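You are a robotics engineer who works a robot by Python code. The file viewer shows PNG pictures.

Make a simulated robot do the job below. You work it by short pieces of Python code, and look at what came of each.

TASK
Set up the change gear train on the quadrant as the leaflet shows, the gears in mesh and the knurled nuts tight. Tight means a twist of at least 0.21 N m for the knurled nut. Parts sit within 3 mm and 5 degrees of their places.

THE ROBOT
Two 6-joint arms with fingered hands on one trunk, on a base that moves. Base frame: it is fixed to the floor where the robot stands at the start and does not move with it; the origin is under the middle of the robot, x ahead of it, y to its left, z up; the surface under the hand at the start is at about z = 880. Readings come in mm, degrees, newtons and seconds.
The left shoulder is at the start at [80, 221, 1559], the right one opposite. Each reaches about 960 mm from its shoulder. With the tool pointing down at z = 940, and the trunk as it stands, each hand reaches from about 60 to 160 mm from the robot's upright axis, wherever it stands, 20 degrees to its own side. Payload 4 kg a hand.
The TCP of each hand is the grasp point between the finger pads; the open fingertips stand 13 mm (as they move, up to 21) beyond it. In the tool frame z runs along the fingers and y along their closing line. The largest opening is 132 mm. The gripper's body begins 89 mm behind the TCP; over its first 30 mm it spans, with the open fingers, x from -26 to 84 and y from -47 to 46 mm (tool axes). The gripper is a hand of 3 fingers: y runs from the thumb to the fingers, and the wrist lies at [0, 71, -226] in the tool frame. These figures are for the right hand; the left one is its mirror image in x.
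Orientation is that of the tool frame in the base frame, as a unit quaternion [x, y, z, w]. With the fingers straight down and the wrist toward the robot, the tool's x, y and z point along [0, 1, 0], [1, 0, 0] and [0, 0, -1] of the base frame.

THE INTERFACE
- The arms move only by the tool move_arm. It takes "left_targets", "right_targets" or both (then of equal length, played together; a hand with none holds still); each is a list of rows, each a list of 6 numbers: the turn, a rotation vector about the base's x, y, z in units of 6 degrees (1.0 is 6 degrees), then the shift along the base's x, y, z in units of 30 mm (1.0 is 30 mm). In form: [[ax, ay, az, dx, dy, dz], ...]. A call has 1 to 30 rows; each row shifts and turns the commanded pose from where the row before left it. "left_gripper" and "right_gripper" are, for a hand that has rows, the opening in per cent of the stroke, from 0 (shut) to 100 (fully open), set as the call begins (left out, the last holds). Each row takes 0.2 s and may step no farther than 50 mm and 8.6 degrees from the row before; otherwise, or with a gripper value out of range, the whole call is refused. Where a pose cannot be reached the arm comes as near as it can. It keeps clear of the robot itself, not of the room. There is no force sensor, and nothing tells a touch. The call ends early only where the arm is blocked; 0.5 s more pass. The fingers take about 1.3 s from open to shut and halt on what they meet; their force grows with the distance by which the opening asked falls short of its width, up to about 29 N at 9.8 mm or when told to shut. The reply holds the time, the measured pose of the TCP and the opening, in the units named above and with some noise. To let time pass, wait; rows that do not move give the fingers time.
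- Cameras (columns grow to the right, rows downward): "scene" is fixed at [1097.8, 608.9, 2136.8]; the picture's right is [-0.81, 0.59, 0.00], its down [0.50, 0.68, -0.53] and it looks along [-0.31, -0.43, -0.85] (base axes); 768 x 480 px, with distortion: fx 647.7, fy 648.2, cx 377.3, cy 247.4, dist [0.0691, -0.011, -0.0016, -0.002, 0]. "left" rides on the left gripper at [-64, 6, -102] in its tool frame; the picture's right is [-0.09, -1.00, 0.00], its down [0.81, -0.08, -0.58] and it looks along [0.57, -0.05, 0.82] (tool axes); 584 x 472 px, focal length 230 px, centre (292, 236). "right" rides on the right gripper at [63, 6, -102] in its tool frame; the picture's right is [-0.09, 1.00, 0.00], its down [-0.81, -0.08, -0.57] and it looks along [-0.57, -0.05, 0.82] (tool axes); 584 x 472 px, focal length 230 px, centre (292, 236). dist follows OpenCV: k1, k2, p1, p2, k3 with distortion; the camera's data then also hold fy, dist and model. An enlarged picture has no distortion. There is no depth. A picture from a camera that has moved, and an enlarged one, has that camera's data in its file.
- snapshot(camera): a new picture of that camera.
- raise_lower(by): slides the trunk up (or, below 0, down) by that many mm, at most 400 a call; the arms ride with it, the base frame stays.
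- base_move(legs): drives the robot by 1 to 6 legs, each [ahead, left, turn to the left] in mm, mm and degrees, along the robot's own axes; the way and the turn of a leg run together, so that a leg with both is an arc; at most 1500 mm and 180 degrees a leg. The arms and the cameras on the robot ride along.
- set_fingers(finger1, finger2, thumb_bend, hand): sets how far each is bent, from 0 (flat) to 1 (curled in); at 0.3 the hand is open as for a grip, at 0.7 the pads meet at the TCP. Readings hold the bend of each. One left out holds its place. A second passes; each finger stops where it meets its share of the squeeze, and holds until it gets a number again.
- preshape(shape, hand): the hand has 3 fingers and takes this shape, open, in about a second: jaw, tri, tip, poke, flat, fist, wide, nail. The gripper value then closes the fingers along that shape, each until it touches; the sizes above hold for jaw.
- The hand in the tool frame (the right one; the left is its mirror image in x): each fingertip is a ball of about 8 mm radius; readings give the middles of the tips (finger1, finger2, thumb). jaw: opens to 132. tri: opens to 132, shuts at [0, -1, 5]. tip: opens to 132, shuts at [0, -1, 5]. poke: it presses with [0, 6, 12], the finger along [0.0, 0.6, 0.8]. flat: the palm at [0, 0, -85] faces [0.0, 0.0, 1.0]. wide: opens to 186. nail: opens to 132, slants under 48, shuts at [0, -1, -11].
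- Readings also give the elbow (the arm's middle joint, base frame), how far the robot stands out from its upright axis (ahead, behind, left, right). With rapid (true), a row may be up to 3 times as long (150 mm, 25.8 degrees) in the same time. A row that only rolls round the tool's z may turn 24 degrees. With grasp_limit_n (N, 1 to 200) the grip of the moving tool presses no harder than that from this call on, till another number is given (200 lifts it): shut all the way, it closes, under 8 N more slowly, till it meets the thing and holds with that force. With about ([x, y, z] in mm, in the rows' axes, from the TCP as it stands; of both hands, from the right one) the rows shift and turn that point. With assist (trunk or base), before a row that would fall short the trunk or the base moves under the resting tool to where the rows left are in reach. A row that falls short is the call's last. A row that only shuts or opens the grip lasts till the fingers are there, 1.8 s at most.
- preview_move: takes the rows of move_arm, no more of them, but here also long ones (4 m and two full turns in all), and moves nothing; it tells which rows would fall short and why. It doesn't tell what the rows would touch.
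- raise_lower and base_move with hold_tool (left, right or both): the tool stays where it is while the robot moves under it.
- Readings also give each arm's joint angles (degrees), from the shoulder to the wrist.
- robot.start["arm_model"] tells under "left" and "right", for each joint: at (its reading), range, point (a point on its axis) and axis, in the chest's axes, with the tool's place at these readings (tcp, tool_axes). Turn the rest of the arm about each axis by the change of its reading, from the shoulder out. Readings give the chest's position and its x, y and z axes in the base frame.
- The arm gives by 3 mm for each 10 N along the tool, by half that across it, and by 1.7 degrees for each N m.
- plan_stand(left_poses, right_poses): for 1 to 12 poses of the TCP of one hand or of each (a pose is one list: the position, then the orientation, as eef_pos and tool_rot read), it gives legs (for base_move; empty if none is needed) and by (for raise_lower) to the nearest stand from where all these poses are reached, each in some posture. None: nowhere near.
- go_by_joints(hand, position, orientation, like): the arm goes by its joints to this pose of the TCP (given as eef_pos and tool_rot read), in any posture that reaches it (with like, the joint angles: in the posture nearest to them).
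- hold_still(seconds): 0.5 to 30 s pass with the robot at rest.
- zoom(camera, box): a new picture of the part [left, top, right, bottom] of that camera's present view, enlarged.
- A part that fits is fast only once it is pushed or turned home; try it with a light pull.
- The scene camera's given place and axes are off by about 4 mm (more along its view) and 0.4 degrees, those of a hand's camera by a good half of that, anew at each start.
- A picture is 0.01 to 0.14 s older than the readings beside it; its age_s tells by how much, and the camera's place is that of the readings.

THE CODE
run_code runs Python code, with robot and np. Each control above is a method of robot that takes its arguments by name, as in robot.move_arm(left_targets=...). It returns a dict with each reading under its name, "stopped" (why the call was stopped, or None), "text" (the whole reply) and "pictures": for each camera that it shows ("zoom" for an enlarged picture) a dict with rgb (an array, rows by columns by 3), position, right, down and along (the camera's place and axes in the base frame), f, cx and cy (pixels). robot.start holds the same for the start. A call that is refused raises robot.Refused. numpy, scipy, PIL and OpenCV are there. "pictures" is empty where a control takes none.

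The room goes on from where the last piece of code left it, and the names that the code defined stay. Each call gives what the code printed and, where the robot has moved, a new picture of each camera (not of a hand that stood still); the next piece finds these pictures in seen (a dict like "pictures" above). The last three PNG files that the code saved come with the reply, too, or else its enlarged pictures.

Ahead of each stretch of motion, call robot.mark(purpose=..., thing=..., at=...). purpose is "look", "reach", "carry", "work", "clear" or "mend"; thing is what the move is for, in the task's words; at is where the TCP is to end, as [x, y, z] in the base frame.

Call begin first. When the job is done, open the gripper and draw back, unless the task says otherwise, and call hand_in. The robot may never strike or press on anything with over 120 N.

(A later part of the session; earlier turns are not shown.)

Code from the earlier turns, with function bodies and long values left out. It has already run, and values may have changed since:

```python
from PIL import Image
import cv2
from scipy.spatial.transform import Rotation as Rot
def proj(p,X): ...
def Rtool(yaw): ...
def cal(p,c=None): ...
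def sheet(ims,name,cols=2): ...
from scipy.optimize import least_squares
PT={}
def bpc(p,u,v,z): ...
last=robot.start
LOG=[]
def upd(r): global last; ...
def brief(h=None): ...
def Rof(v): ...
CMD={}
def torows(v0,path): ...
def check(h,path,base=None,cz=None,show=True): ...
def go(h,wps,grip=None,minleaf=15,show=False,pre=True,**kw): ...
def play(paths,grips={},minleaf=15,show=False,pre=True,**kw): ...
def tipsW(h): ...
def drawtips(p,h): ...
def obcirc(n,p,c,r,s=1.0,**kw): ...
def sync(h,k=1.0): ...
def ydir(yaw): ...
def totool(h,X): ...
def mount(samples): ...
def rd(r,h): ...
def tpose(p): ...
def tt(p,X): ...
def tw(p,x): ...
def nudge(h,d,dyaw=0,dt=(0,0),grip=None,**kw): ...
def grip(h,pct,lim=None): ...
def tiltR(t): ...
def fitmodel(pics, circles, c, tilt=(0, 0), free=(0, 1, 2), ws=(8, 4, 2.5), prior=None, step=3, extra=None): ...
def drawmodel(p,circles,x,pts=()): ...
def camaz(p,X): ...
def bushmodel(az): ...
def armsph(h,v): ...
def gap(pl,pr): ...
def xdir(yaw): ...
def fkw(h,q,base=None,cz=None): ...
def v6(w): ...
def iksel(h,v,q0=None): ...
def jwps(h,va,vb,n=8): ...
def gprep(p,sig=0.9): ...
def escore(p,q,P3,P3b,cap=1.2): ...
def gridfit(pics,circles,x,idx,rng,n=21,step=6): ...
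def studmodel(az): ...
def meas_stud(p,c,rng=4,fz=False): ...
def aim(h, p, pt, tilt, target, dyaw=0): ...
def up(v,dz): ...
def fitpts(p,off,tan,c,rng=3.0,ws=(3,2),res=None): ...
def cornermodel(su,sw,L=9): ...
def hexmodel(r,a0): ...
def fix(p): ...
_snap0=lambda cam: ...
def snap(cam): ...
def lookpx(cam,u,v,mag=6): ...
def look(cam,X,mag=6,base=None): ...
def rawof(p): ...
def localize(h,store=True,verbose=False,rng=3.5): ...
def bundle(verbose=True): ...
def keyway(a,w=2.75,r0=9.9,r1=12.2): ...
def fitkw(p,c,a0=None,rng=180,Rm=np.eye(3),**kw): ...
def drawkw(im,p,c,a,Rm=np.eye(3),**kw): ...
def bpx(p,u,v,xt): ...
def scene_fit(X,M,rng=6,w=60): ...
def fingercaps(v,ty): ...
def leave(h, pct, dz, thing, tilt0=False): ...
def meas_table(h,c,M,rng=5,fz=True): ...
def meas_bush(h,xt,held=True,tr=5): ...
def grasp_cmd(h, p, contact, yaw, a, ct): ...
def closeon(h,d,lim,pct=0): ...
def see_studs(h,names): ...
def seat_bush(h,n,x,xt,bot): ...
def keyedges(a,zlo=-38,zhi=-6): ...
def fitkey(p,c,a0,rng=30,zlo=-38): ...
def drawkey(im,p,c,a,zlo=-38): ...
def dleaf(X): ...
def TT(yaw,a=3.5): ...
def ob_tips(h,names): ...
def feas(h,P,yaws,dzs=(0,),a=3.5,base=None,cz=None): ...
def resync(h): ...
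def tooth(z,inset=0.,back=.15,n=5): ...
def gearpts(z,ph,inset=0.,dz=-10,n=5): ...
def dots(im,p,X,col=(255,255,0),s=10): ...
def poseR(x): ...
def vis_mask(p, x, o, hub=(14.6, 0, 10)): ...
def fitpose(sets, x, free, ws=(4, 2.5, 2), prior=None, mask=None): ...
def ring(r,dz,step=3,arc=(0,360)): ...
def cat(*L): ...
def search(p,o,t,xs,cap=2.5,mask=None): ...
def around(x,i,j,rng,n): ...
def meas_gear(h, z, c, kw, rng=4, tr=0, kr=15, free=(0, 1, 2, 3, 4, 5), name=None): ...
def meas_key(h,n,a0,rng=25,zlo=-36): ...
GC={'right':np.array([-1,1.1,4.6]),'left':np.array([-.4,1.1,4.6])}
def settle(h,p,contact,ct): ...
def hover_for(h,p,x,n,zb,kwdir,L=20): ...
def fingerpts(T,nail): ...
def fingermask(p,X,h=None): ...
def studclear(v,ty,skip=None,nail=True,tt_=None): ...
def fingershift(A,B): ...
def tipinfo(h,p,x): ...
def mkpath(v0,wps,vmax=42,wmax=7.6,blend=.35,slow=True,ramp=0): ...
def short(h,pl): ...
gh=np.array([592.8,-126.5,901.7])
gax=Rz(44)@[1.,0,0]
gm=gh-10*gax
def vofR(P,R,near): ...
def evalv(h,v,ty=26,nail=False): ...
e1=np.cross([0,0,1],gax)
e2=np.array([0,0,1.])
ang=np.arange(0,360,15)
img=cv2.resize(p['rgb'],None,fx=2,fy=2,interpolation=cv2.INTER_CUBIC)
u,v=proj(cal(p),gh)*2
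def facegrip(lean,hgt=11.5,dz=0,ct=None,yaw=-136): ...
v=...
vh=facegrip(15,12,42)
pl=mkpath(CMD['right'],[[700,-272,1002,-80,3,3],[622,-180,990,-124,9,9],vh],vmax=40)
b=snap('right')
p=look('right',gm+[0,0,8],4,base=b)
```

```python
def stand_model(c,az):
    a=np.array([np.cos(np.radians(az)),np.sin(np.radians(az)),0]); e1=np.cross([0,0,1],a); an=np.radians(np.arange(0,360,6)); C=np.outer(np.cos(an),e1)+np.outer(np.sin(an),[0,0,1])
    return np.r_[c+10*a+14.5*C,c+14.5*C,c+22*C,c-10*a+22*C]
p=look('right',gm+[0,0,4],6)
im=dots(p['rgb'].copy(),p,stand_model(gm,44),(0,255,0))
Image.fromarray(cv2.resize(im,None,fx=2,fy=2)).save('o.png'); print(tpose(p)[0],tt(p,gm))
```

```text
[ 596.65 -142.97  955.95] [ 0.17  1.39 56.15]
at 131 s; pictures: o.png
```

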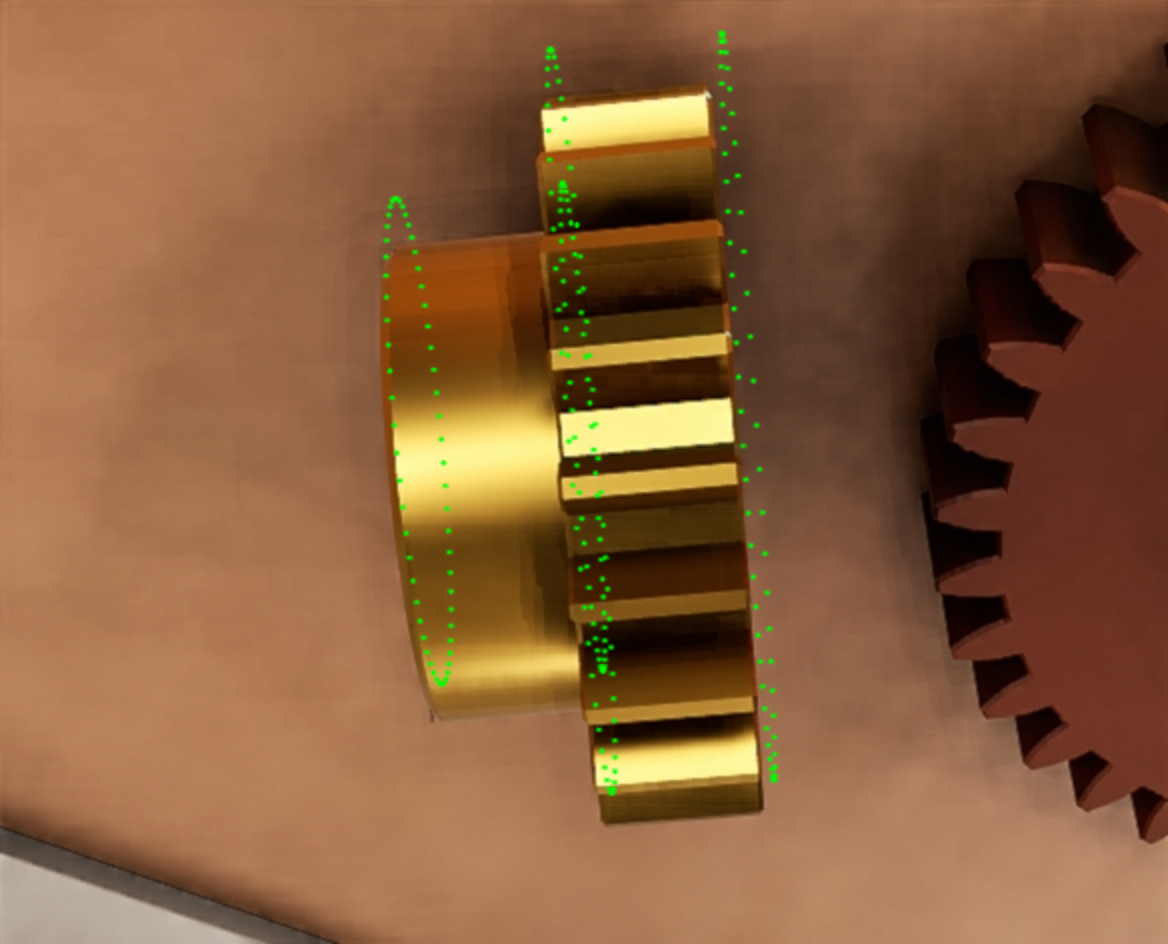

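```python
gm2=gm+3.1*e1+.3*gax
P,R=tpose(p); upv=-Rof(CMD['right'])[:,2]; contact=gm2+11.3*upv
v=CMD['right'].copy(); v[:3]+=(contact-Rof(v)@GC['right'])-P; print(v)
robot.mark(purpose='mend',thing='20-tooth gear',at=[float(a) for a in v[:3]])
pl=mkpath(CMD['right'],[v],vmax=14)
r=play({'right':pl},{'right':26},pre=False)
b=snap('right'); p=look('right',gm2+[0,0,4],4,base=b); print(tpose(p)[0],tt(p,contact))
sheet([b,dots(p['rgb'].copy(),p,stand_model(gm2,44),(0,255,0)),look('scene',gm+[0,0,10],6)],'o',2)
```

```text
[ 588.95 -135.22  918.9  -136.     10.79   10.42]
right t 133.0 cmd [ 588.95 -135.22  918.9  -136.     10.79   10.42] err [-0.25 -1.38 -1.4   0.16  0.13  0.06] open 39.2 cz 1585.7 tips [[11.2, 27.9, 4.4], [-11.4, 28.3, 4.8], [1.0, -28.9, 4.1]]
[ 588.45 -136.31  917.05] [-2.9  -0.25  5.38]
at 133 s; pictures: scene, right, o.png
```

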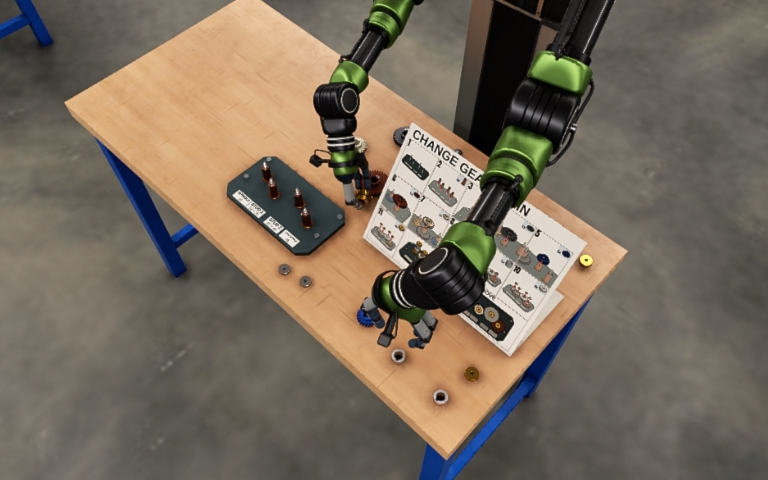

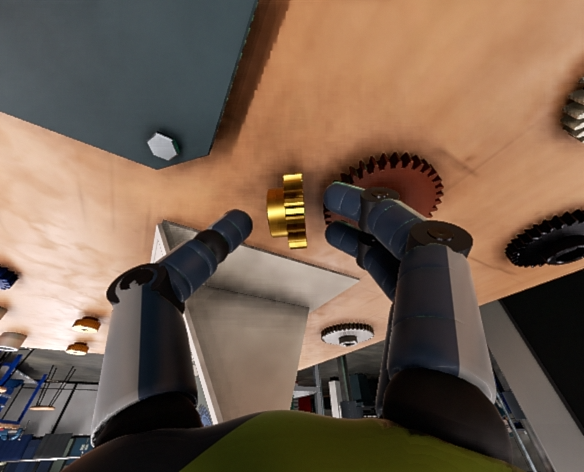

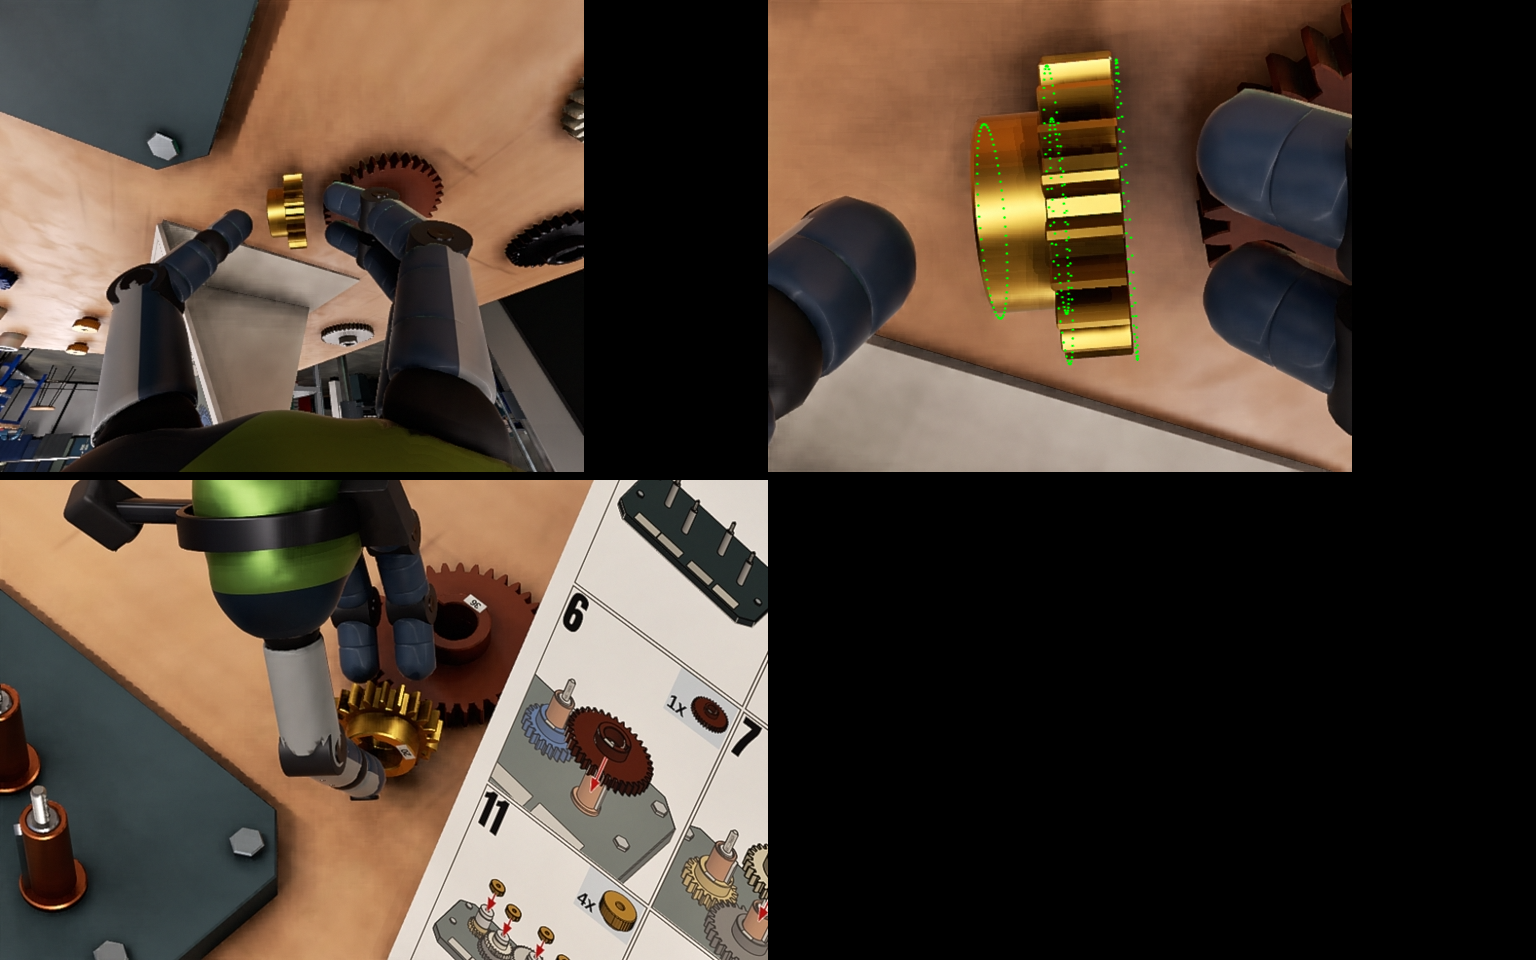

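```python
A=p
r=grip('right',0,15)
r=upd(robot.hold_still(seconds=.6)); print(r['right_opening'],r['right_fingertips'],r['right_bend'])
b=snap('right'); p=look('right',gm2+[0,0,4],4,base=b)
sheet([b,p,look('scene',gm+[0,0,10],6)],'o',2)
```

```text
grip t 134.5 17.4 [[12.5, 16.3, 5.3], [-11.8, 17.4, 5.1], [0.4, -13.8, 3.5]] None
11.5 [[12.3, 7.6, 0.9], [-11.4, 6.0, 2.4], [-0.4, -3.9, -1.0]] [0.72, 0.72, 0.82]
at 135 s; pictures: scene, right, o.png
```

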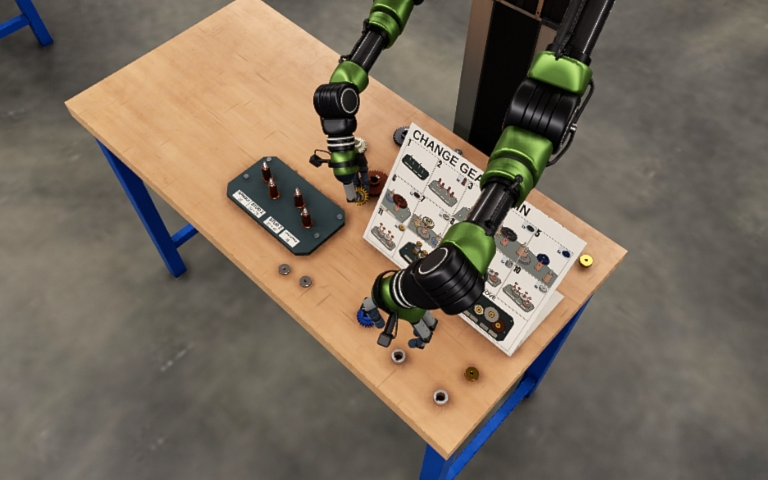

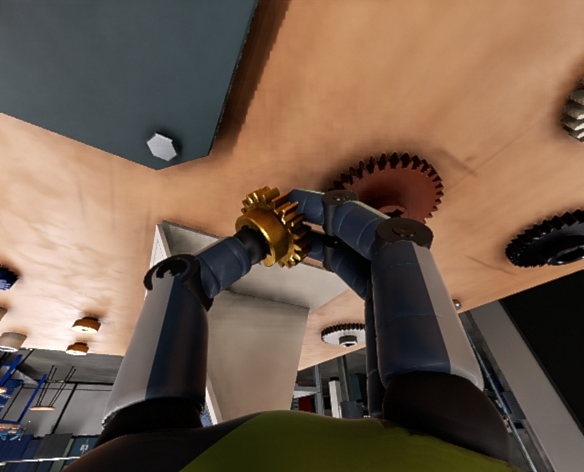

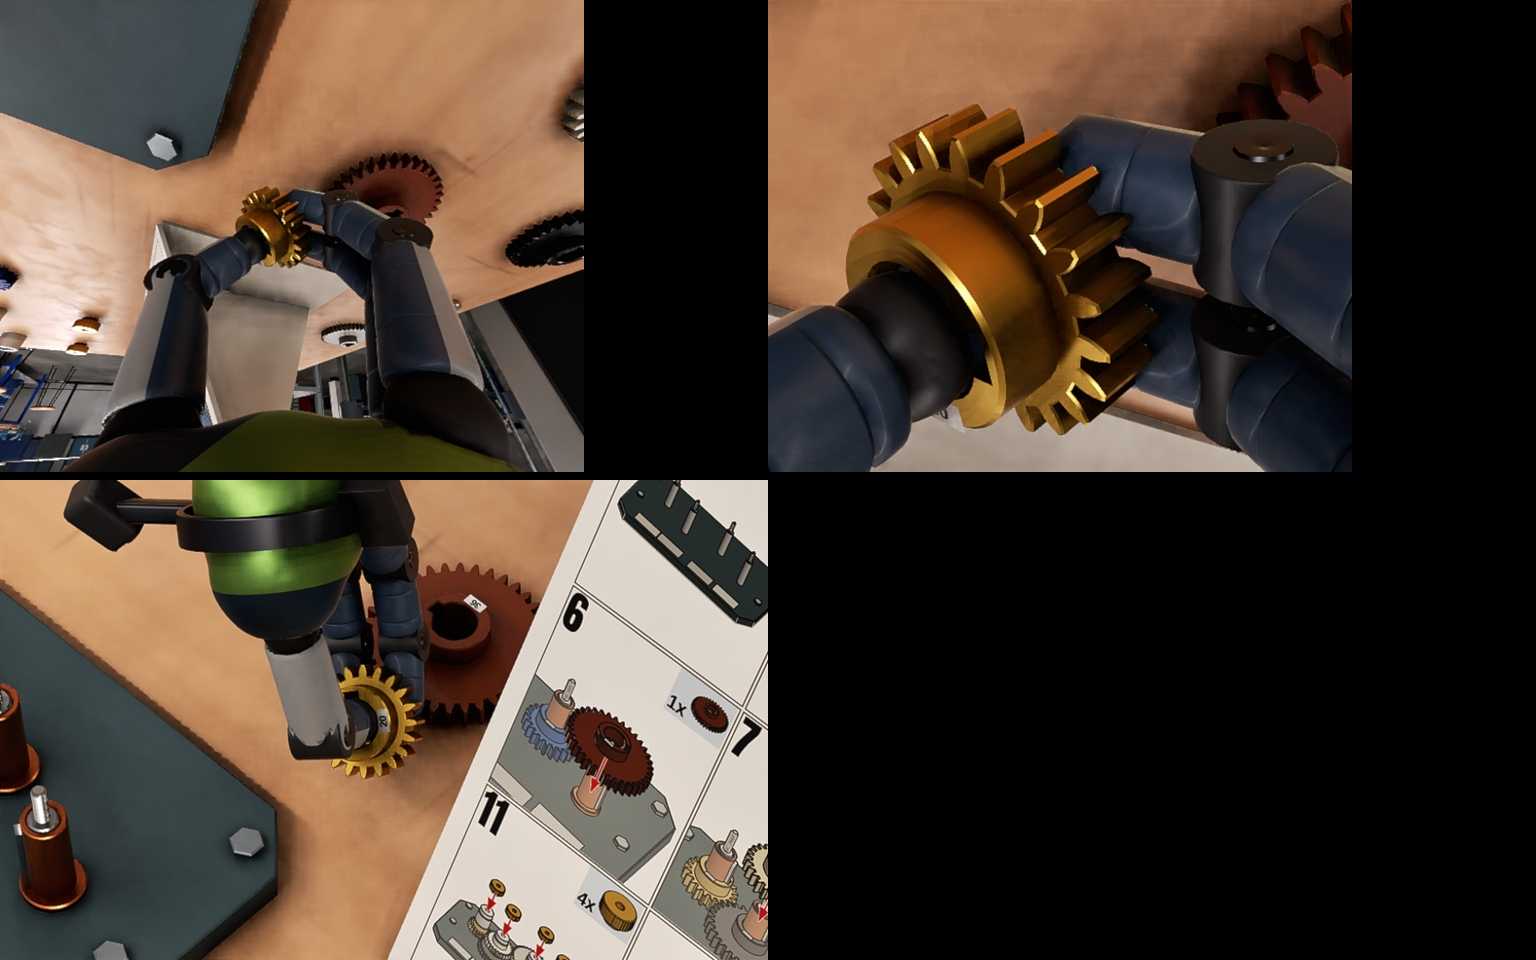

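```python
brief('right')
p=look('right',tw(b,[0,-10,0]),4.5); ps=look('scene',tw(b,[0,-10,0]),6)
def gmodel():
    an=np.radians(np.arange(0,360,6)); C=np.c_[np.cos(an),np.sin(an),0*an]
    return np.r_[14*C,9.85*C,14.5*C-[0,0,10],22*C-[0,0,10],22*C-[0,0,20]]
def posed(top,ax):
    ax=np.array(ax,float)/np.linalg.norm(ax); Rr=Rot.align_vectors([ax],[[0,0,1]])[0].as_matrix(); return np.array(top)+gmodel()@Rr.T
P,R=tpose(p); ax=R@[0,-np.cos(np.radians(30)),-np.sin(np.radians(30))]; top=tw(p,[0,-17,-8])
sheet([cv2.resize(dots(p['rgb'].copy(),p,posed(top,ax),(0,255,0)),None,fx=1.5,fy=1.5),cv2.resize(dots(ps['rgb'].copy(),ps,posed(top,ax),(0,255,0))[60:420,200:560],None,fx=2,fy=2)],'o',2)
```

```text
t 135.1 stop None base [152.7, -181.7, 15.4] chest [159.5, -181.0, 1585.7]
 right P [ 588.7 -136.6  917.2] yaw -135.84 tilt [10.77 10.42] open 11.5 q [-11.8, -8.2, 0.0, 92.0, 29.4, -50.5, 156.3] tips [[12.3, 7.6, 0.9], [-11.4, 6.0, 2.4], [-0.4, -3.9, -1.0]]
at 135 s; pictures: o.png
```

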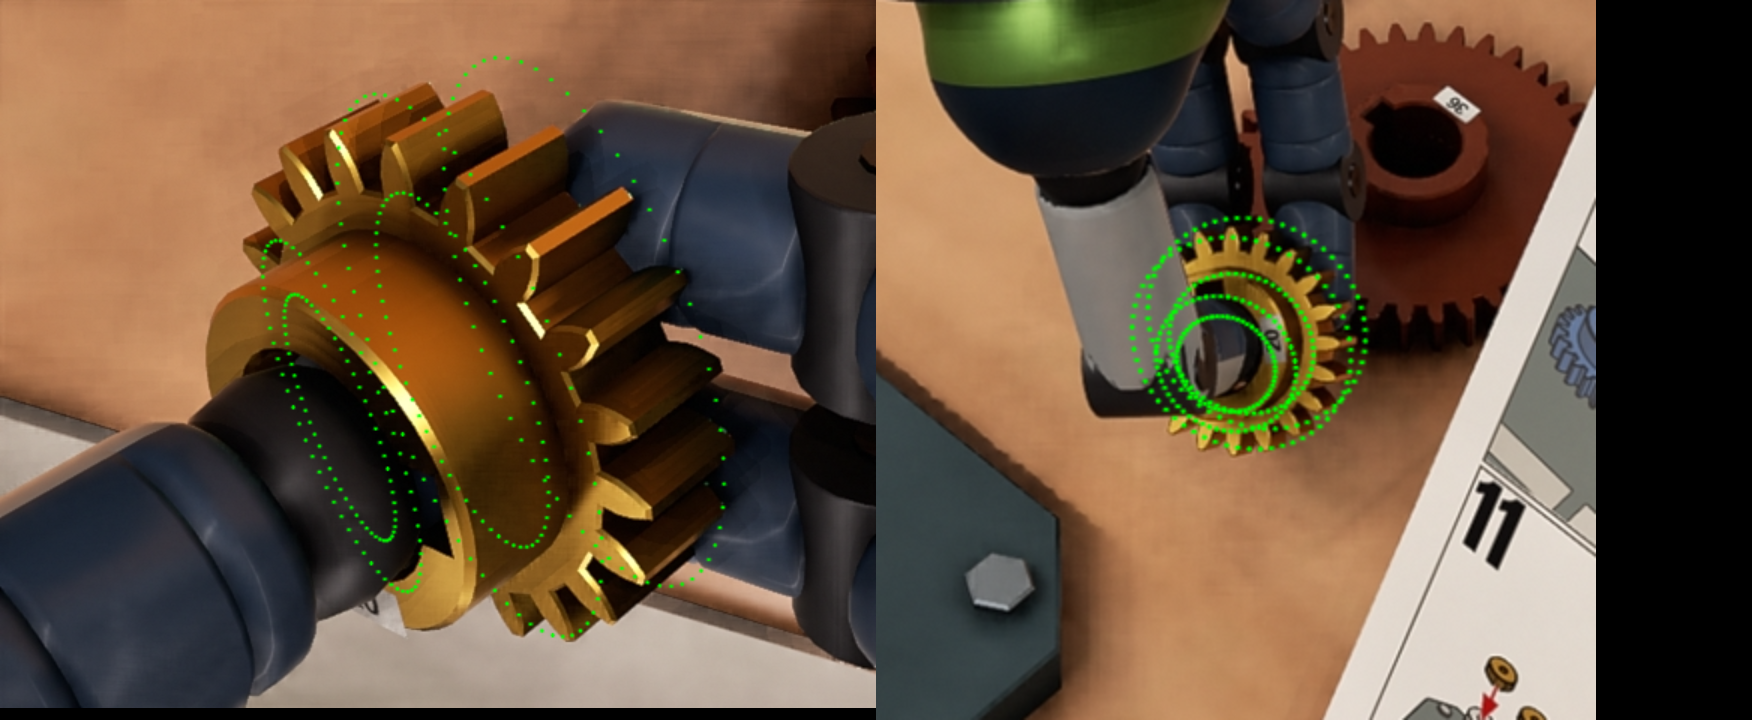

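```python
pts=[(14.2,-.3,[(208,345),(218,312),(250,288),(300,298),(350,335),(400,395),(440,460),(466,530),(470,590),(455,620),(425,628)]),
(22,-10,[(244,245),(253,192),(283,148),(333,132),(392,142),(463,180),(531,248),(592,335),(628,436),(648,513),(640,580),(607,618),(570,638),(520,632)]),
(22,-20,[(432,85),(489,92),(561,128),(630,192),(683,272),(718,362),(731,440),(715,505)])]
q=cal(p); an=np.radians(np.arange(0,360,.5)); Cc=np.c_[np.cos(an),np.sin(an),0*an]
def axof(x): return R@np.array([np.sin(np.radians(x[4])),-np.cos(np.radians(x[3]))*np.cos(np.radians(x[4])),-np.sin(np.radians(x[3]))*np.cos(np.radians(x[4]))])
def f(x):
    Rr=Rot.align_vectors([axof(x)],[[0,0,1]])[0].as_matrix(); out=[]
    for r_,z,uv in pts:
        U=proj(q,tw(p,x[:3])+(r_*Cc+[0,0,z])@Rr.T)*1.5
        out+=[np.linalg.norm(U-np.array(w),axis=1).min() for w in uv]
    return np.array(out)
s=least_squares(f,[0,-17,-8,40,0],diff_step=.01,x_scale=[1,1,1,3,3]); s=least_squares(f,s.x+.01,loss='soft_l1'); xg=s.x; print(xg,np.round(s.fun,1))
top=tw(p,xg[:3]); ax=axof(xg); print(top,ax,'lowest',posed(top,ax)[:,2].min())
GT=(xg[:3].copy(),R.T@ax); print(GT)
for t in last['right_fingertips']:
    d=np.array(t)-GT[0]; print('axial %.1f radial %.1f'%(d@GT[1],np.linalg.norm(d-(d@GT[1])*GT[1])))
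sheet([cv2.resize(dots(p['rgb'].copy(),p,posed(top,ax),(0,255,0)),None,fx=1.5,fy=1.5),cv2.resize(dots(ps['rgb'].copy(),ps,posed(top,ax),(0,255,0))[60:420,200:560],None,fx=2,fy=2)],'o',2)
```

```text
[ -1.62 -17.36 -11.56  48.33   0.2 ] [1.9 0.4 0.3 0.4 1.7 4.4 3.3 1.  3.9 7.3 3.9 0.7 0.8 0.4 0.1 1.7 4.4 2.5 2.9 4.  2.5 3.  3.6 0.4 3.1 1.7 0.6 1.2 1.5 0.8 2.7 1.9 7.5]
[ 601.93 -125.29  928.44] [0.62 0.32 0.72] lowest 898.7944489390354
(array([ -1.62, -17.36, -11.56]), array([ 0.  , -0.66, -0.75]))
axial -25.9 radial 17.4
axial -26.0 radial 12.7
axial -16.8 radial 3.3
at 135 s; pictures: o.png
```

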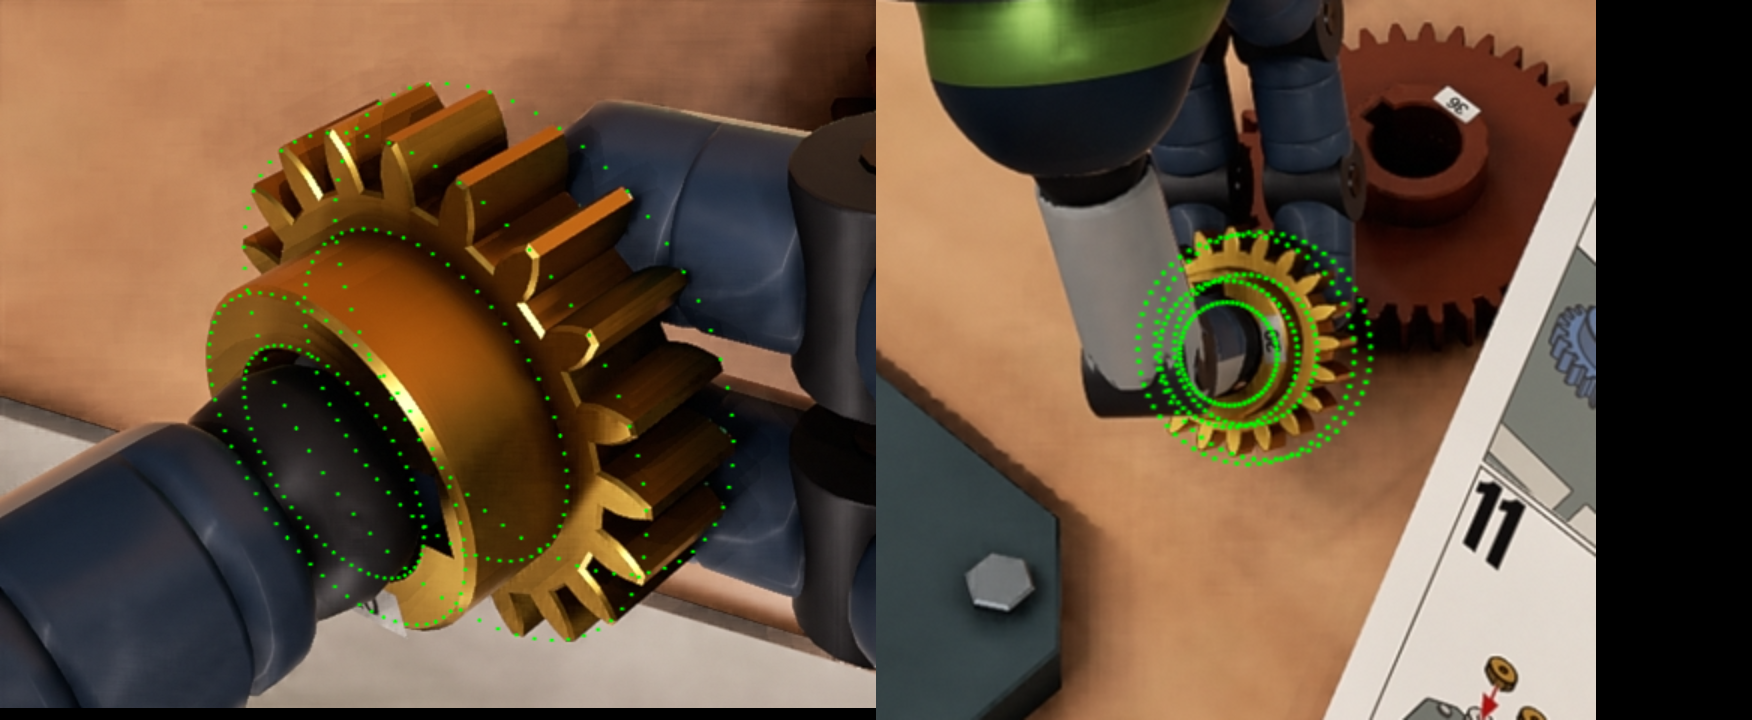

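```python
print({k:np.round(v,0).tolist() for k,v in PT.items()})
s=snap('scene')
for uv in [(227,183),(228,197),(263,156),(277,157),(344,215),(344,226),(313,253),(299,252)]:
    print(uv,np.round(bpc(s,*uv,894.5) if True else 0,0))
for G in[(620,-330),(615,-360),(630,-420)]:
    print(G); feas('right',[*G,897],[-130,-110,-95,-80,-70,-60],dzs=(0,40),a=0)
    print('  open'); feas('right',[G[0]+5,G[1]-55,897],[-130,-110,-95,-80,-70,-60],a=0)
feas('right',[730,-319,920],[-130,-110,-95,-80,-70,-60],dzs=(0,70),a=3)
```

```text
{'bolt': [698.0, -367.0, 898.0], 'corner': [794.0, 433.0, 880.0], 'g36': [531.0, -163.0, 901.0], 'l2a': [783.0, -222.0, 895.0], 'l2b': [805.0, -219.0, 895.0], 'n1': [659.0, 202.0, 896.0], 'n2': [659.0, 342.0, 896.0], 'pc1': [678.0, -365.0, 894.0], 'pc2': [703.0, -383.0, 894.0], 's1': [730.0, -319.0, 957.0], 's2': [744.0, -269.0, 957.0], 's3': [711.0, -212.0, 957.0], 's4': [726.0, -155.0, 957.0], 'sp1': [755.0, 226.0, 900.0], 'sp2': [741.0, 343.0, 900.0], 'b0_old': [655.0, 131.0, 924.0], 'bolt2': [727.0, -114.0, 898.0], 'bolt3': [656.0, -127.0, 898.0], 'l4a': [766.0, -125.0, 895.0], 'l4b': [788.0, -121.0, 895.0], 'w1': [831.0, -89.0, 888.0], 'w2': [810.0, -36.0, 888.0], 'l0a': [802.0, -330.0, 895.0], 'l1a': [786.0, -238.0, 895.0], 'l1b': [808.0, -235.0, 895.0], 'l2c': [775.0, -177.0, 895.0], 'l2d': [797.0, -173.0, 895.0], 'l4c': [774.0, -170.0, 895.0], 'l4d': [796.0, -167.0, 895.0], 'bolt4': [769.0, -354.0, 898.0], 'b1': [638.0, 264.0, 925.0], 'w3': [309.0, -116.0, 890.0]}
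(227, 183) [ 815. -365.  894.]
(228, 197) [ 834. -328.  894.]
(263, 156) [ 704. -386.  894.]
(277, 157) [ 678. -363.  894.]
(344, 215) [ 645. -125.  894.]
(344, 226) [ 662. -100.  894.]
(313, 253) [759. -82. 894.]
(299, 252) [ 783. -102.  894.]
(620, -330)
z+0  -130:m51/l215 -110:m41/l205 -95:m31/l200 -80:m21/l199 -70:m16/l199 -60:m11/l201
z+40  -130:m44/l217 -110:m36/l206 -95:m25/l200 -80:m16/l199 -70:m10/l199 -60:m5/l201
  open
z+0  -130:m48/l270 -110:m34/l260 -95:m25/l255 -80:m16/l254 -70:m11/l254 -60:m6/l256
(615, -360)
z+0  -130:m51/l244 -110:m37/l233 -95:m27/l229 -80:m18/l227 -70:m13/l228 -60:m8/l230
z+40  -130:m43/l244 -110:m32/l234 -95:m22/l229 -80:m13/l227 -70:m7/l228 -60:m2/l230
  open
z+0  -130:m44/l290 -110:m31/l287 -95:m22/l284 -80:m13/l282 -70:m8/l281 -60:m4/l279
(630, -420)
z+0  -130:m44/l288 -110:m31/l287 -95:m21/l285 -80:m13/l284 -70:m8/l282 -60:m4/l280
z+40  -130:m39/l290 -110:m25/l288 -95:m16/l286 -80:m8/l284 -70:m3/l283 -60:m-1/l280
  open
z+0  -130:m38/l293 -110:m26/l291 -95:m17/l291 -80:m10/l290 -70:m5/l289 -60:m2/l288
z+0  -130:m49/l239 -110:m40/l234 -95:m32/l225 -80:m23/l220 -70:m18/l218 -60:m13/l218
z+70  -130:m41/l241 -110:m31/l243 -95:m22/l241 -80:m14/l234 -70:m8/l232 -60:m3/l231
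at 135 s; pictures: none, as the robot has not moved
```

```python
vs=np.array([613,-334,901.5,-100,0,0.])
pl=mkpath(CMD['right'],[CMD['right']+[2,-8,22,1,-2,-2],[610,-300,935,-104,1,1],vs],vmax=32,ramp=2)
short('right',pl)
robot.mark(purpose='mend',thing='20-tooth gear',at=[float(a) for a in vs[:3]])
r=play({'right':pl})
b=snap('right'); p=look('right',tw(b,[0,-10,0]),3.5,base=b); P,R=tpose(p); M=posed(tw(p,GT[0]),R@GT[1]); print('lowest',M[:,2].min(),P)
ps=look('scene',P,6)
sheet([dots(p['rgb'].copy(),p,M,(0,255,0)),ps],'o',2)
```

```text
10 rows; min margin 15 min leaf 47 gap 343
right t 137.6 cmd [ 613.  -334.   901.5 -100.     0.     0. ] err [-0.8   0.3  -1.8  -0.1   0.23 -0.02] open 0.0 cz 1585.7 tips [[11.4, 1.8, 1.9], [-11.9, 2.0, 2.6], [0.2, -1.6, 1.4]]
lowest 882.2046258751902 [ 611.81 -332.62  900.09]
at 138 s; pictures: scene, right, o.png
```

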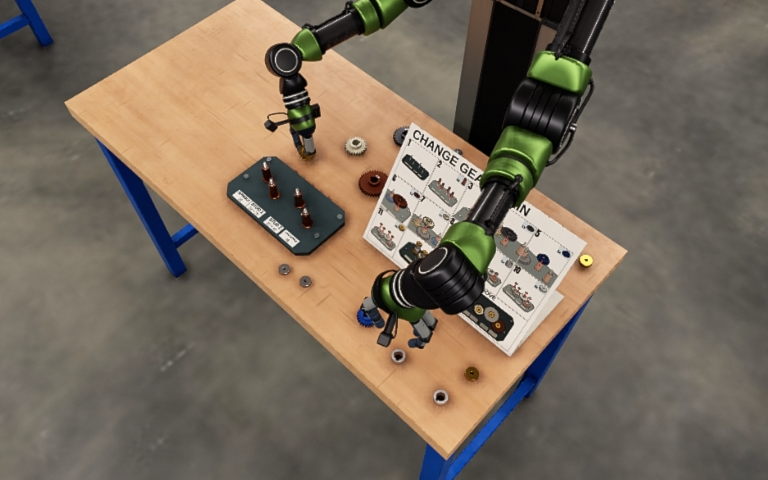

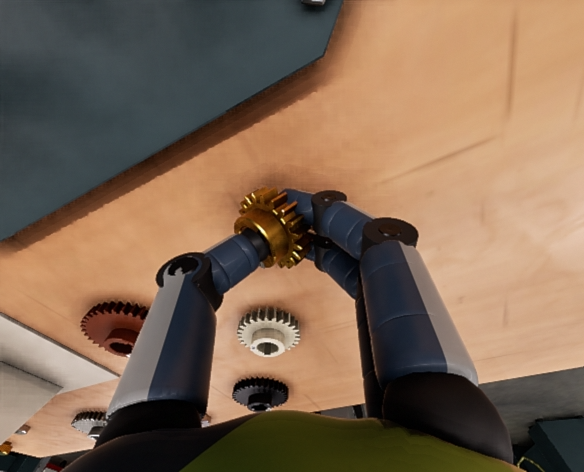

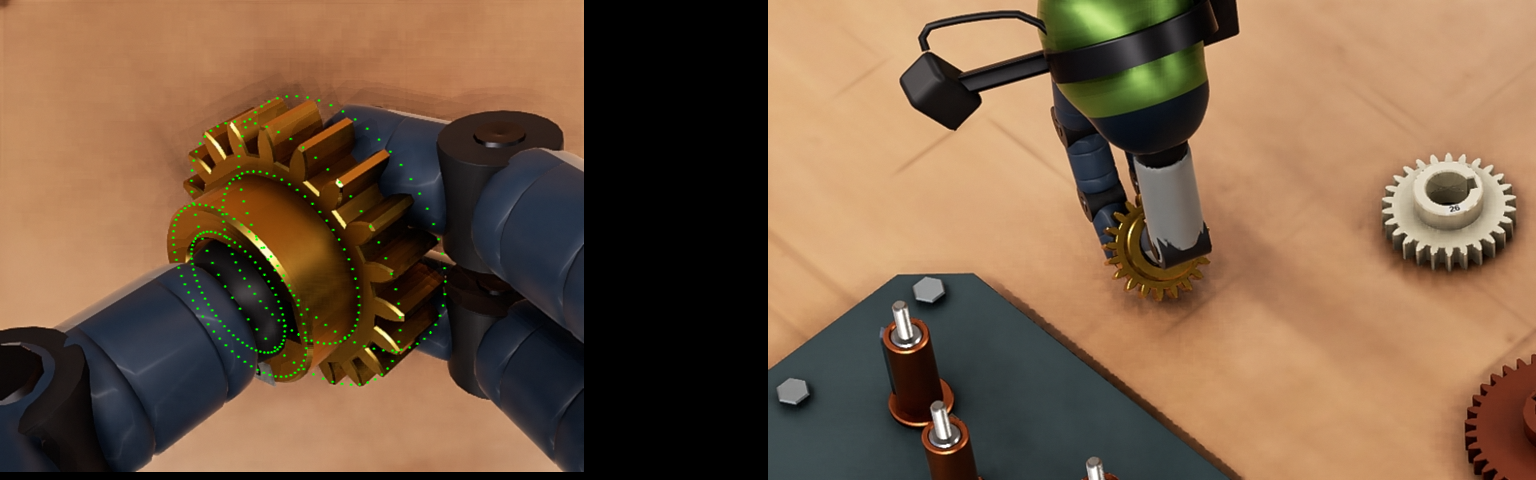

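```python
v=CMD['right'].copy(); v[:3]+=56*ydir(-100)[:3]+[0,0,1.5]
robot.mark(purpose='mend',thing='20-tooth gear',at=[float(a) for a in v[:3]])
pl=np.array([CMD['right']+(v-CMD['right'])*t for t in(.22,.44,.65,.85,1)])
r=play({'right':pl},{'right':80},pre=False)
b=snap('right'); G=np.array([612,-330,890.]); p=look('right',G,3,base=b); ps=look('scene',G,6)
sheet([p,ps],'o',2)
```

```text
right t 139.3 cmd [ 603.28 -389.15  903.   -100.      0.      0.  ] err [-0.78 -1.65 -1.6  -0.1   0.22 -0.13] open 108.9 cz 1586.1 tips [[11.7, 60.1, 4.8], [-12.6, 60.3, 5.6], [-0.2, -84.6, -4.3]]
at 140 s; pictures: scene, right, o.png
```

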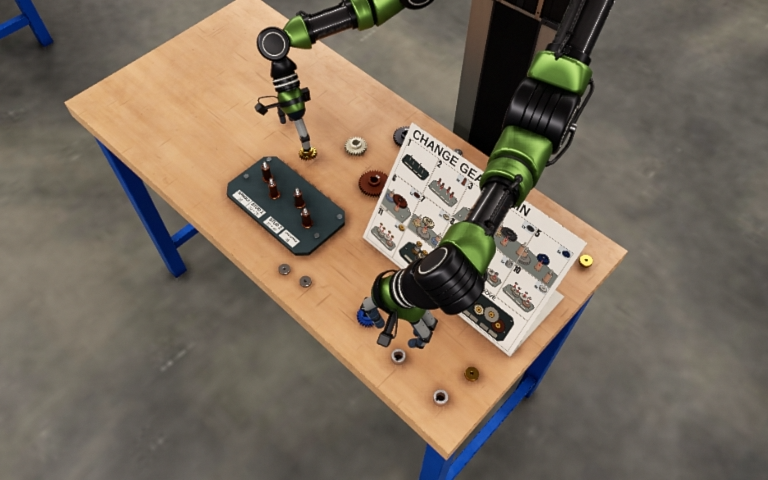

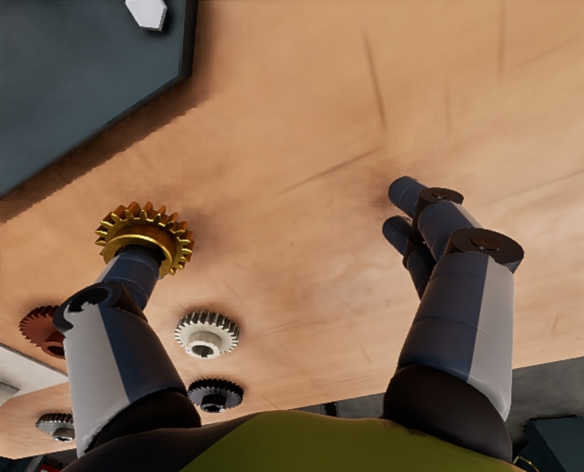

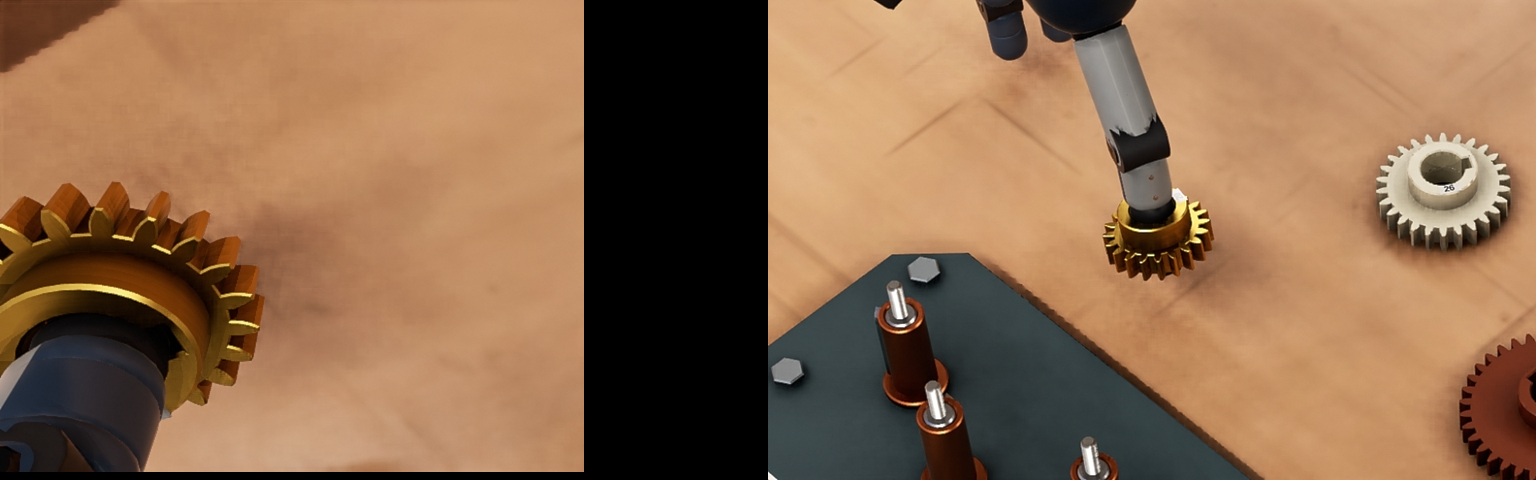

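```python
brief('right'); print(last['right_bend'])
b=snap('right'); T=tw(b,last['right_fingertips'][2]); print('thumb',T)
p=look('right',T+[0,0,8],4.2,base=b); ps=look('scene',T,6)
sheet([cv2.resize(p['rgb'],None,fx=1.5,fy=1.5,interpolation=cv2.INTER_CUBIC),cv2.resize(ps['rgb'][60:420,200:560],None,fx=2,fy=2,interpolation=cv2.INTER_CUBIC)],'o',2)
```

```text
t 139.3 stop None base [152.7, -181.7, 15.4] chest [158.9, -182.7, 1586.1]
 right P [ 602.5 -390.8  901.4] yaw -100.10 tilt [ 0.22 -0.13] open 108.9 q [31.4, -9.6, 0.0, 92.0, 40.0, -88.0, 80.4] tips [[11.7, 60.1, 4.8], [-12.6, 60.3, 5.6], [-0.2, -84.6, -4.3]]
[0.39, 0.38, 0.35]
thumb [ 617.12 -305.44  905.26]
at 140 s; pictures: o.png
```

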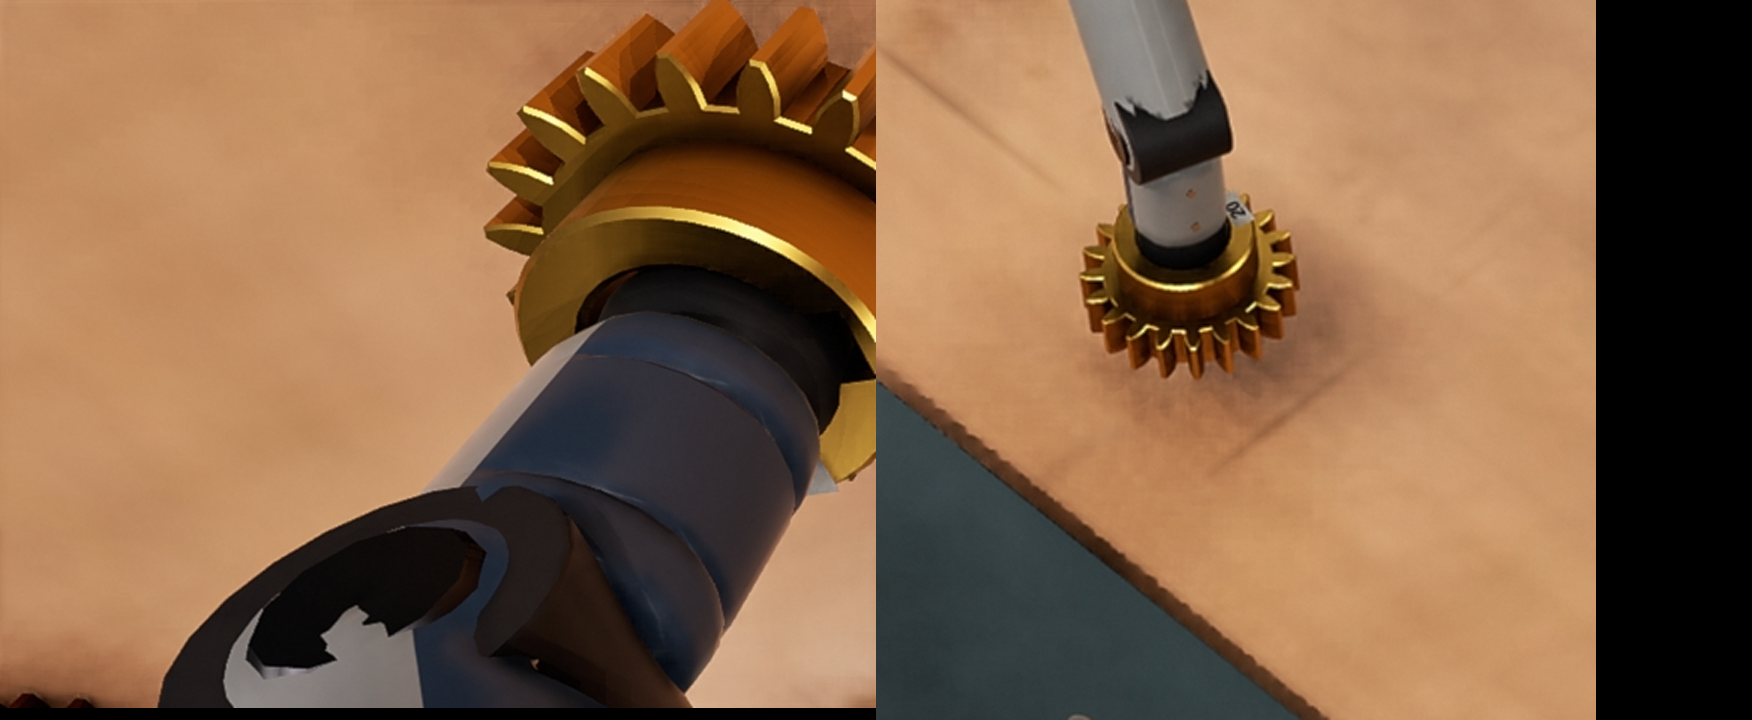

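```python
A=look('right',T+[0,0,2],3); As=ps
r=upd(robot.hold_still(seconds=2)); print(r['right_opening'],r['right_fingertips'],r['right_bend'])
B=look('right',T+[0,0,2],3); Bs=look('scene',T,6)
sheet([A,B,As,Bs],'o',2)
```

```text
105.0 [[11.5, 60.8, 4.7], [-12.5, 60.4, 5.2], [0.4, -62.1, 3.6]] [0.38, 0.38, 0.38]
at 142 s; pictures: scene, right, o.png
```

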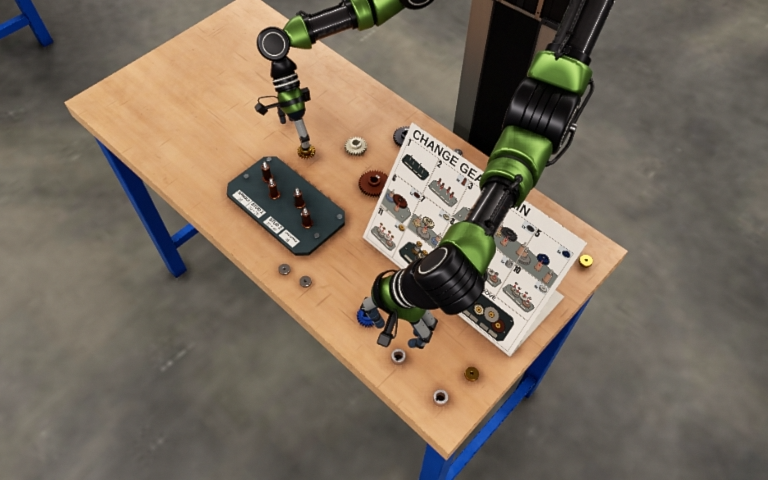

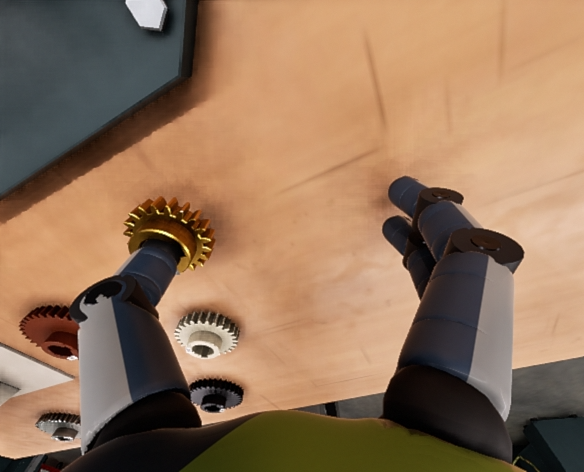

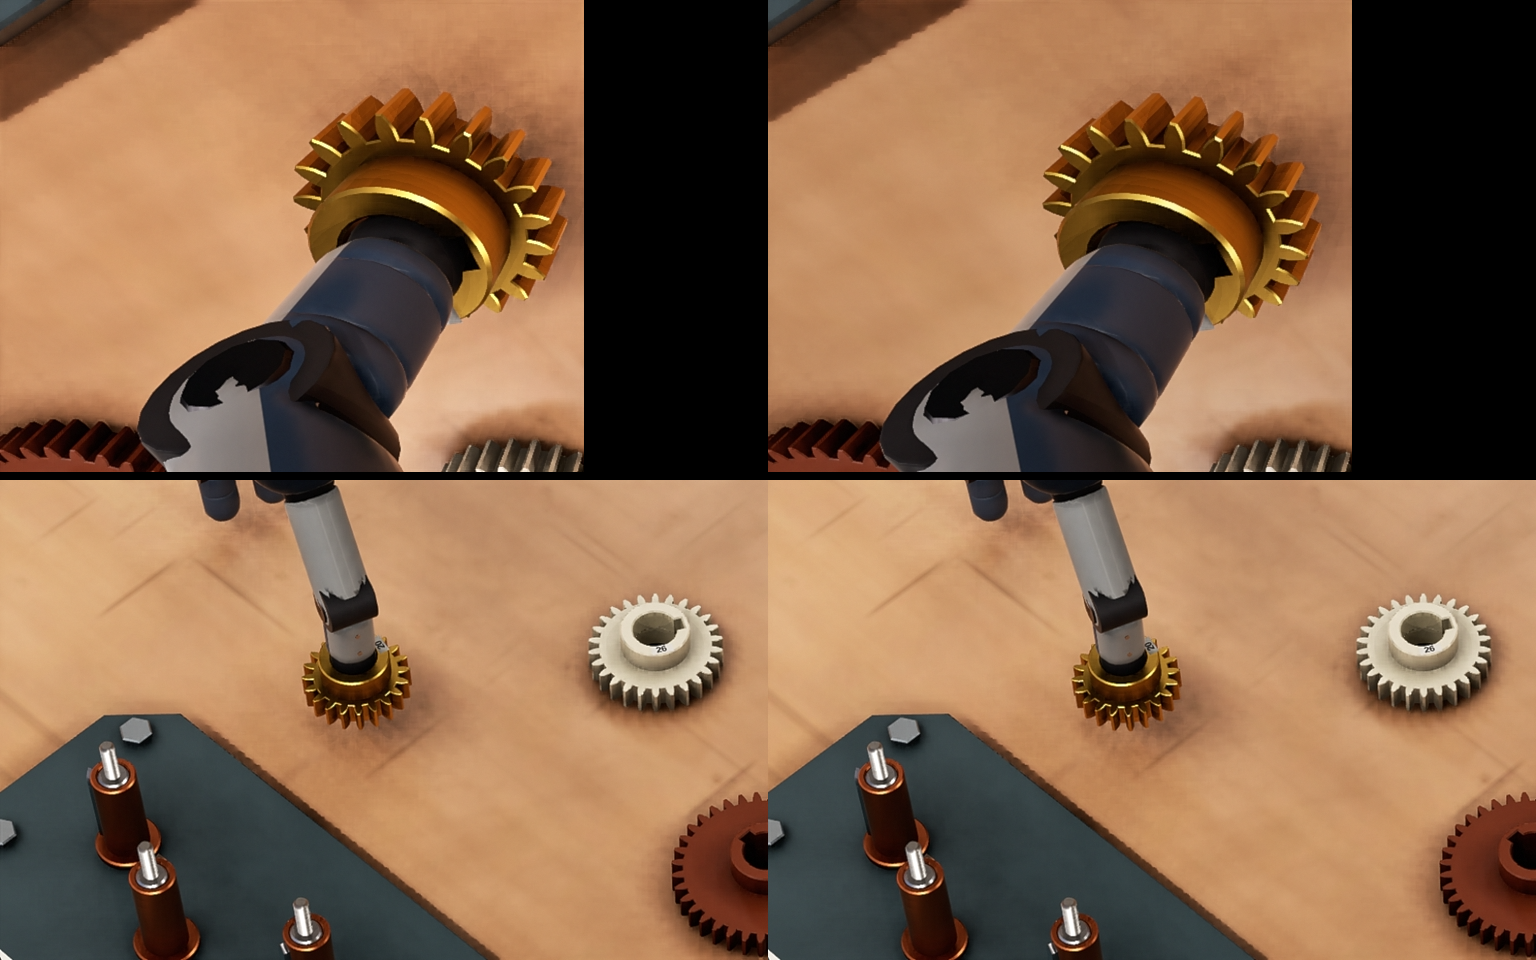

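```python
b=snap('right'); T=tw(b,last['right_fingertips'][2]); u,v_=proj(cal(b),T+[0,0,6])
A=lookpx('right',u,v_,5)
r=upd(robot.hold_still(seconds=10)); print(r['right_opening'],r['right_fingertips'],r['right_bend'])
B=lookpx('right',u,v_,5)
d=np.clip(128+2*(A['rgb'].astype(int)-B['rgb'].astype(int)),0,255).astype(np.uint8)
sheet([A,B,d],'o',2)
```

```text
103.5 [[11.5, 60.8, 4.7], [-12.5, 60.4, 5.2], [0.4, -62.1, 3.6]] [0.38, 0.38, 0.39]
at 152 s; pictures: scene, o.png
```

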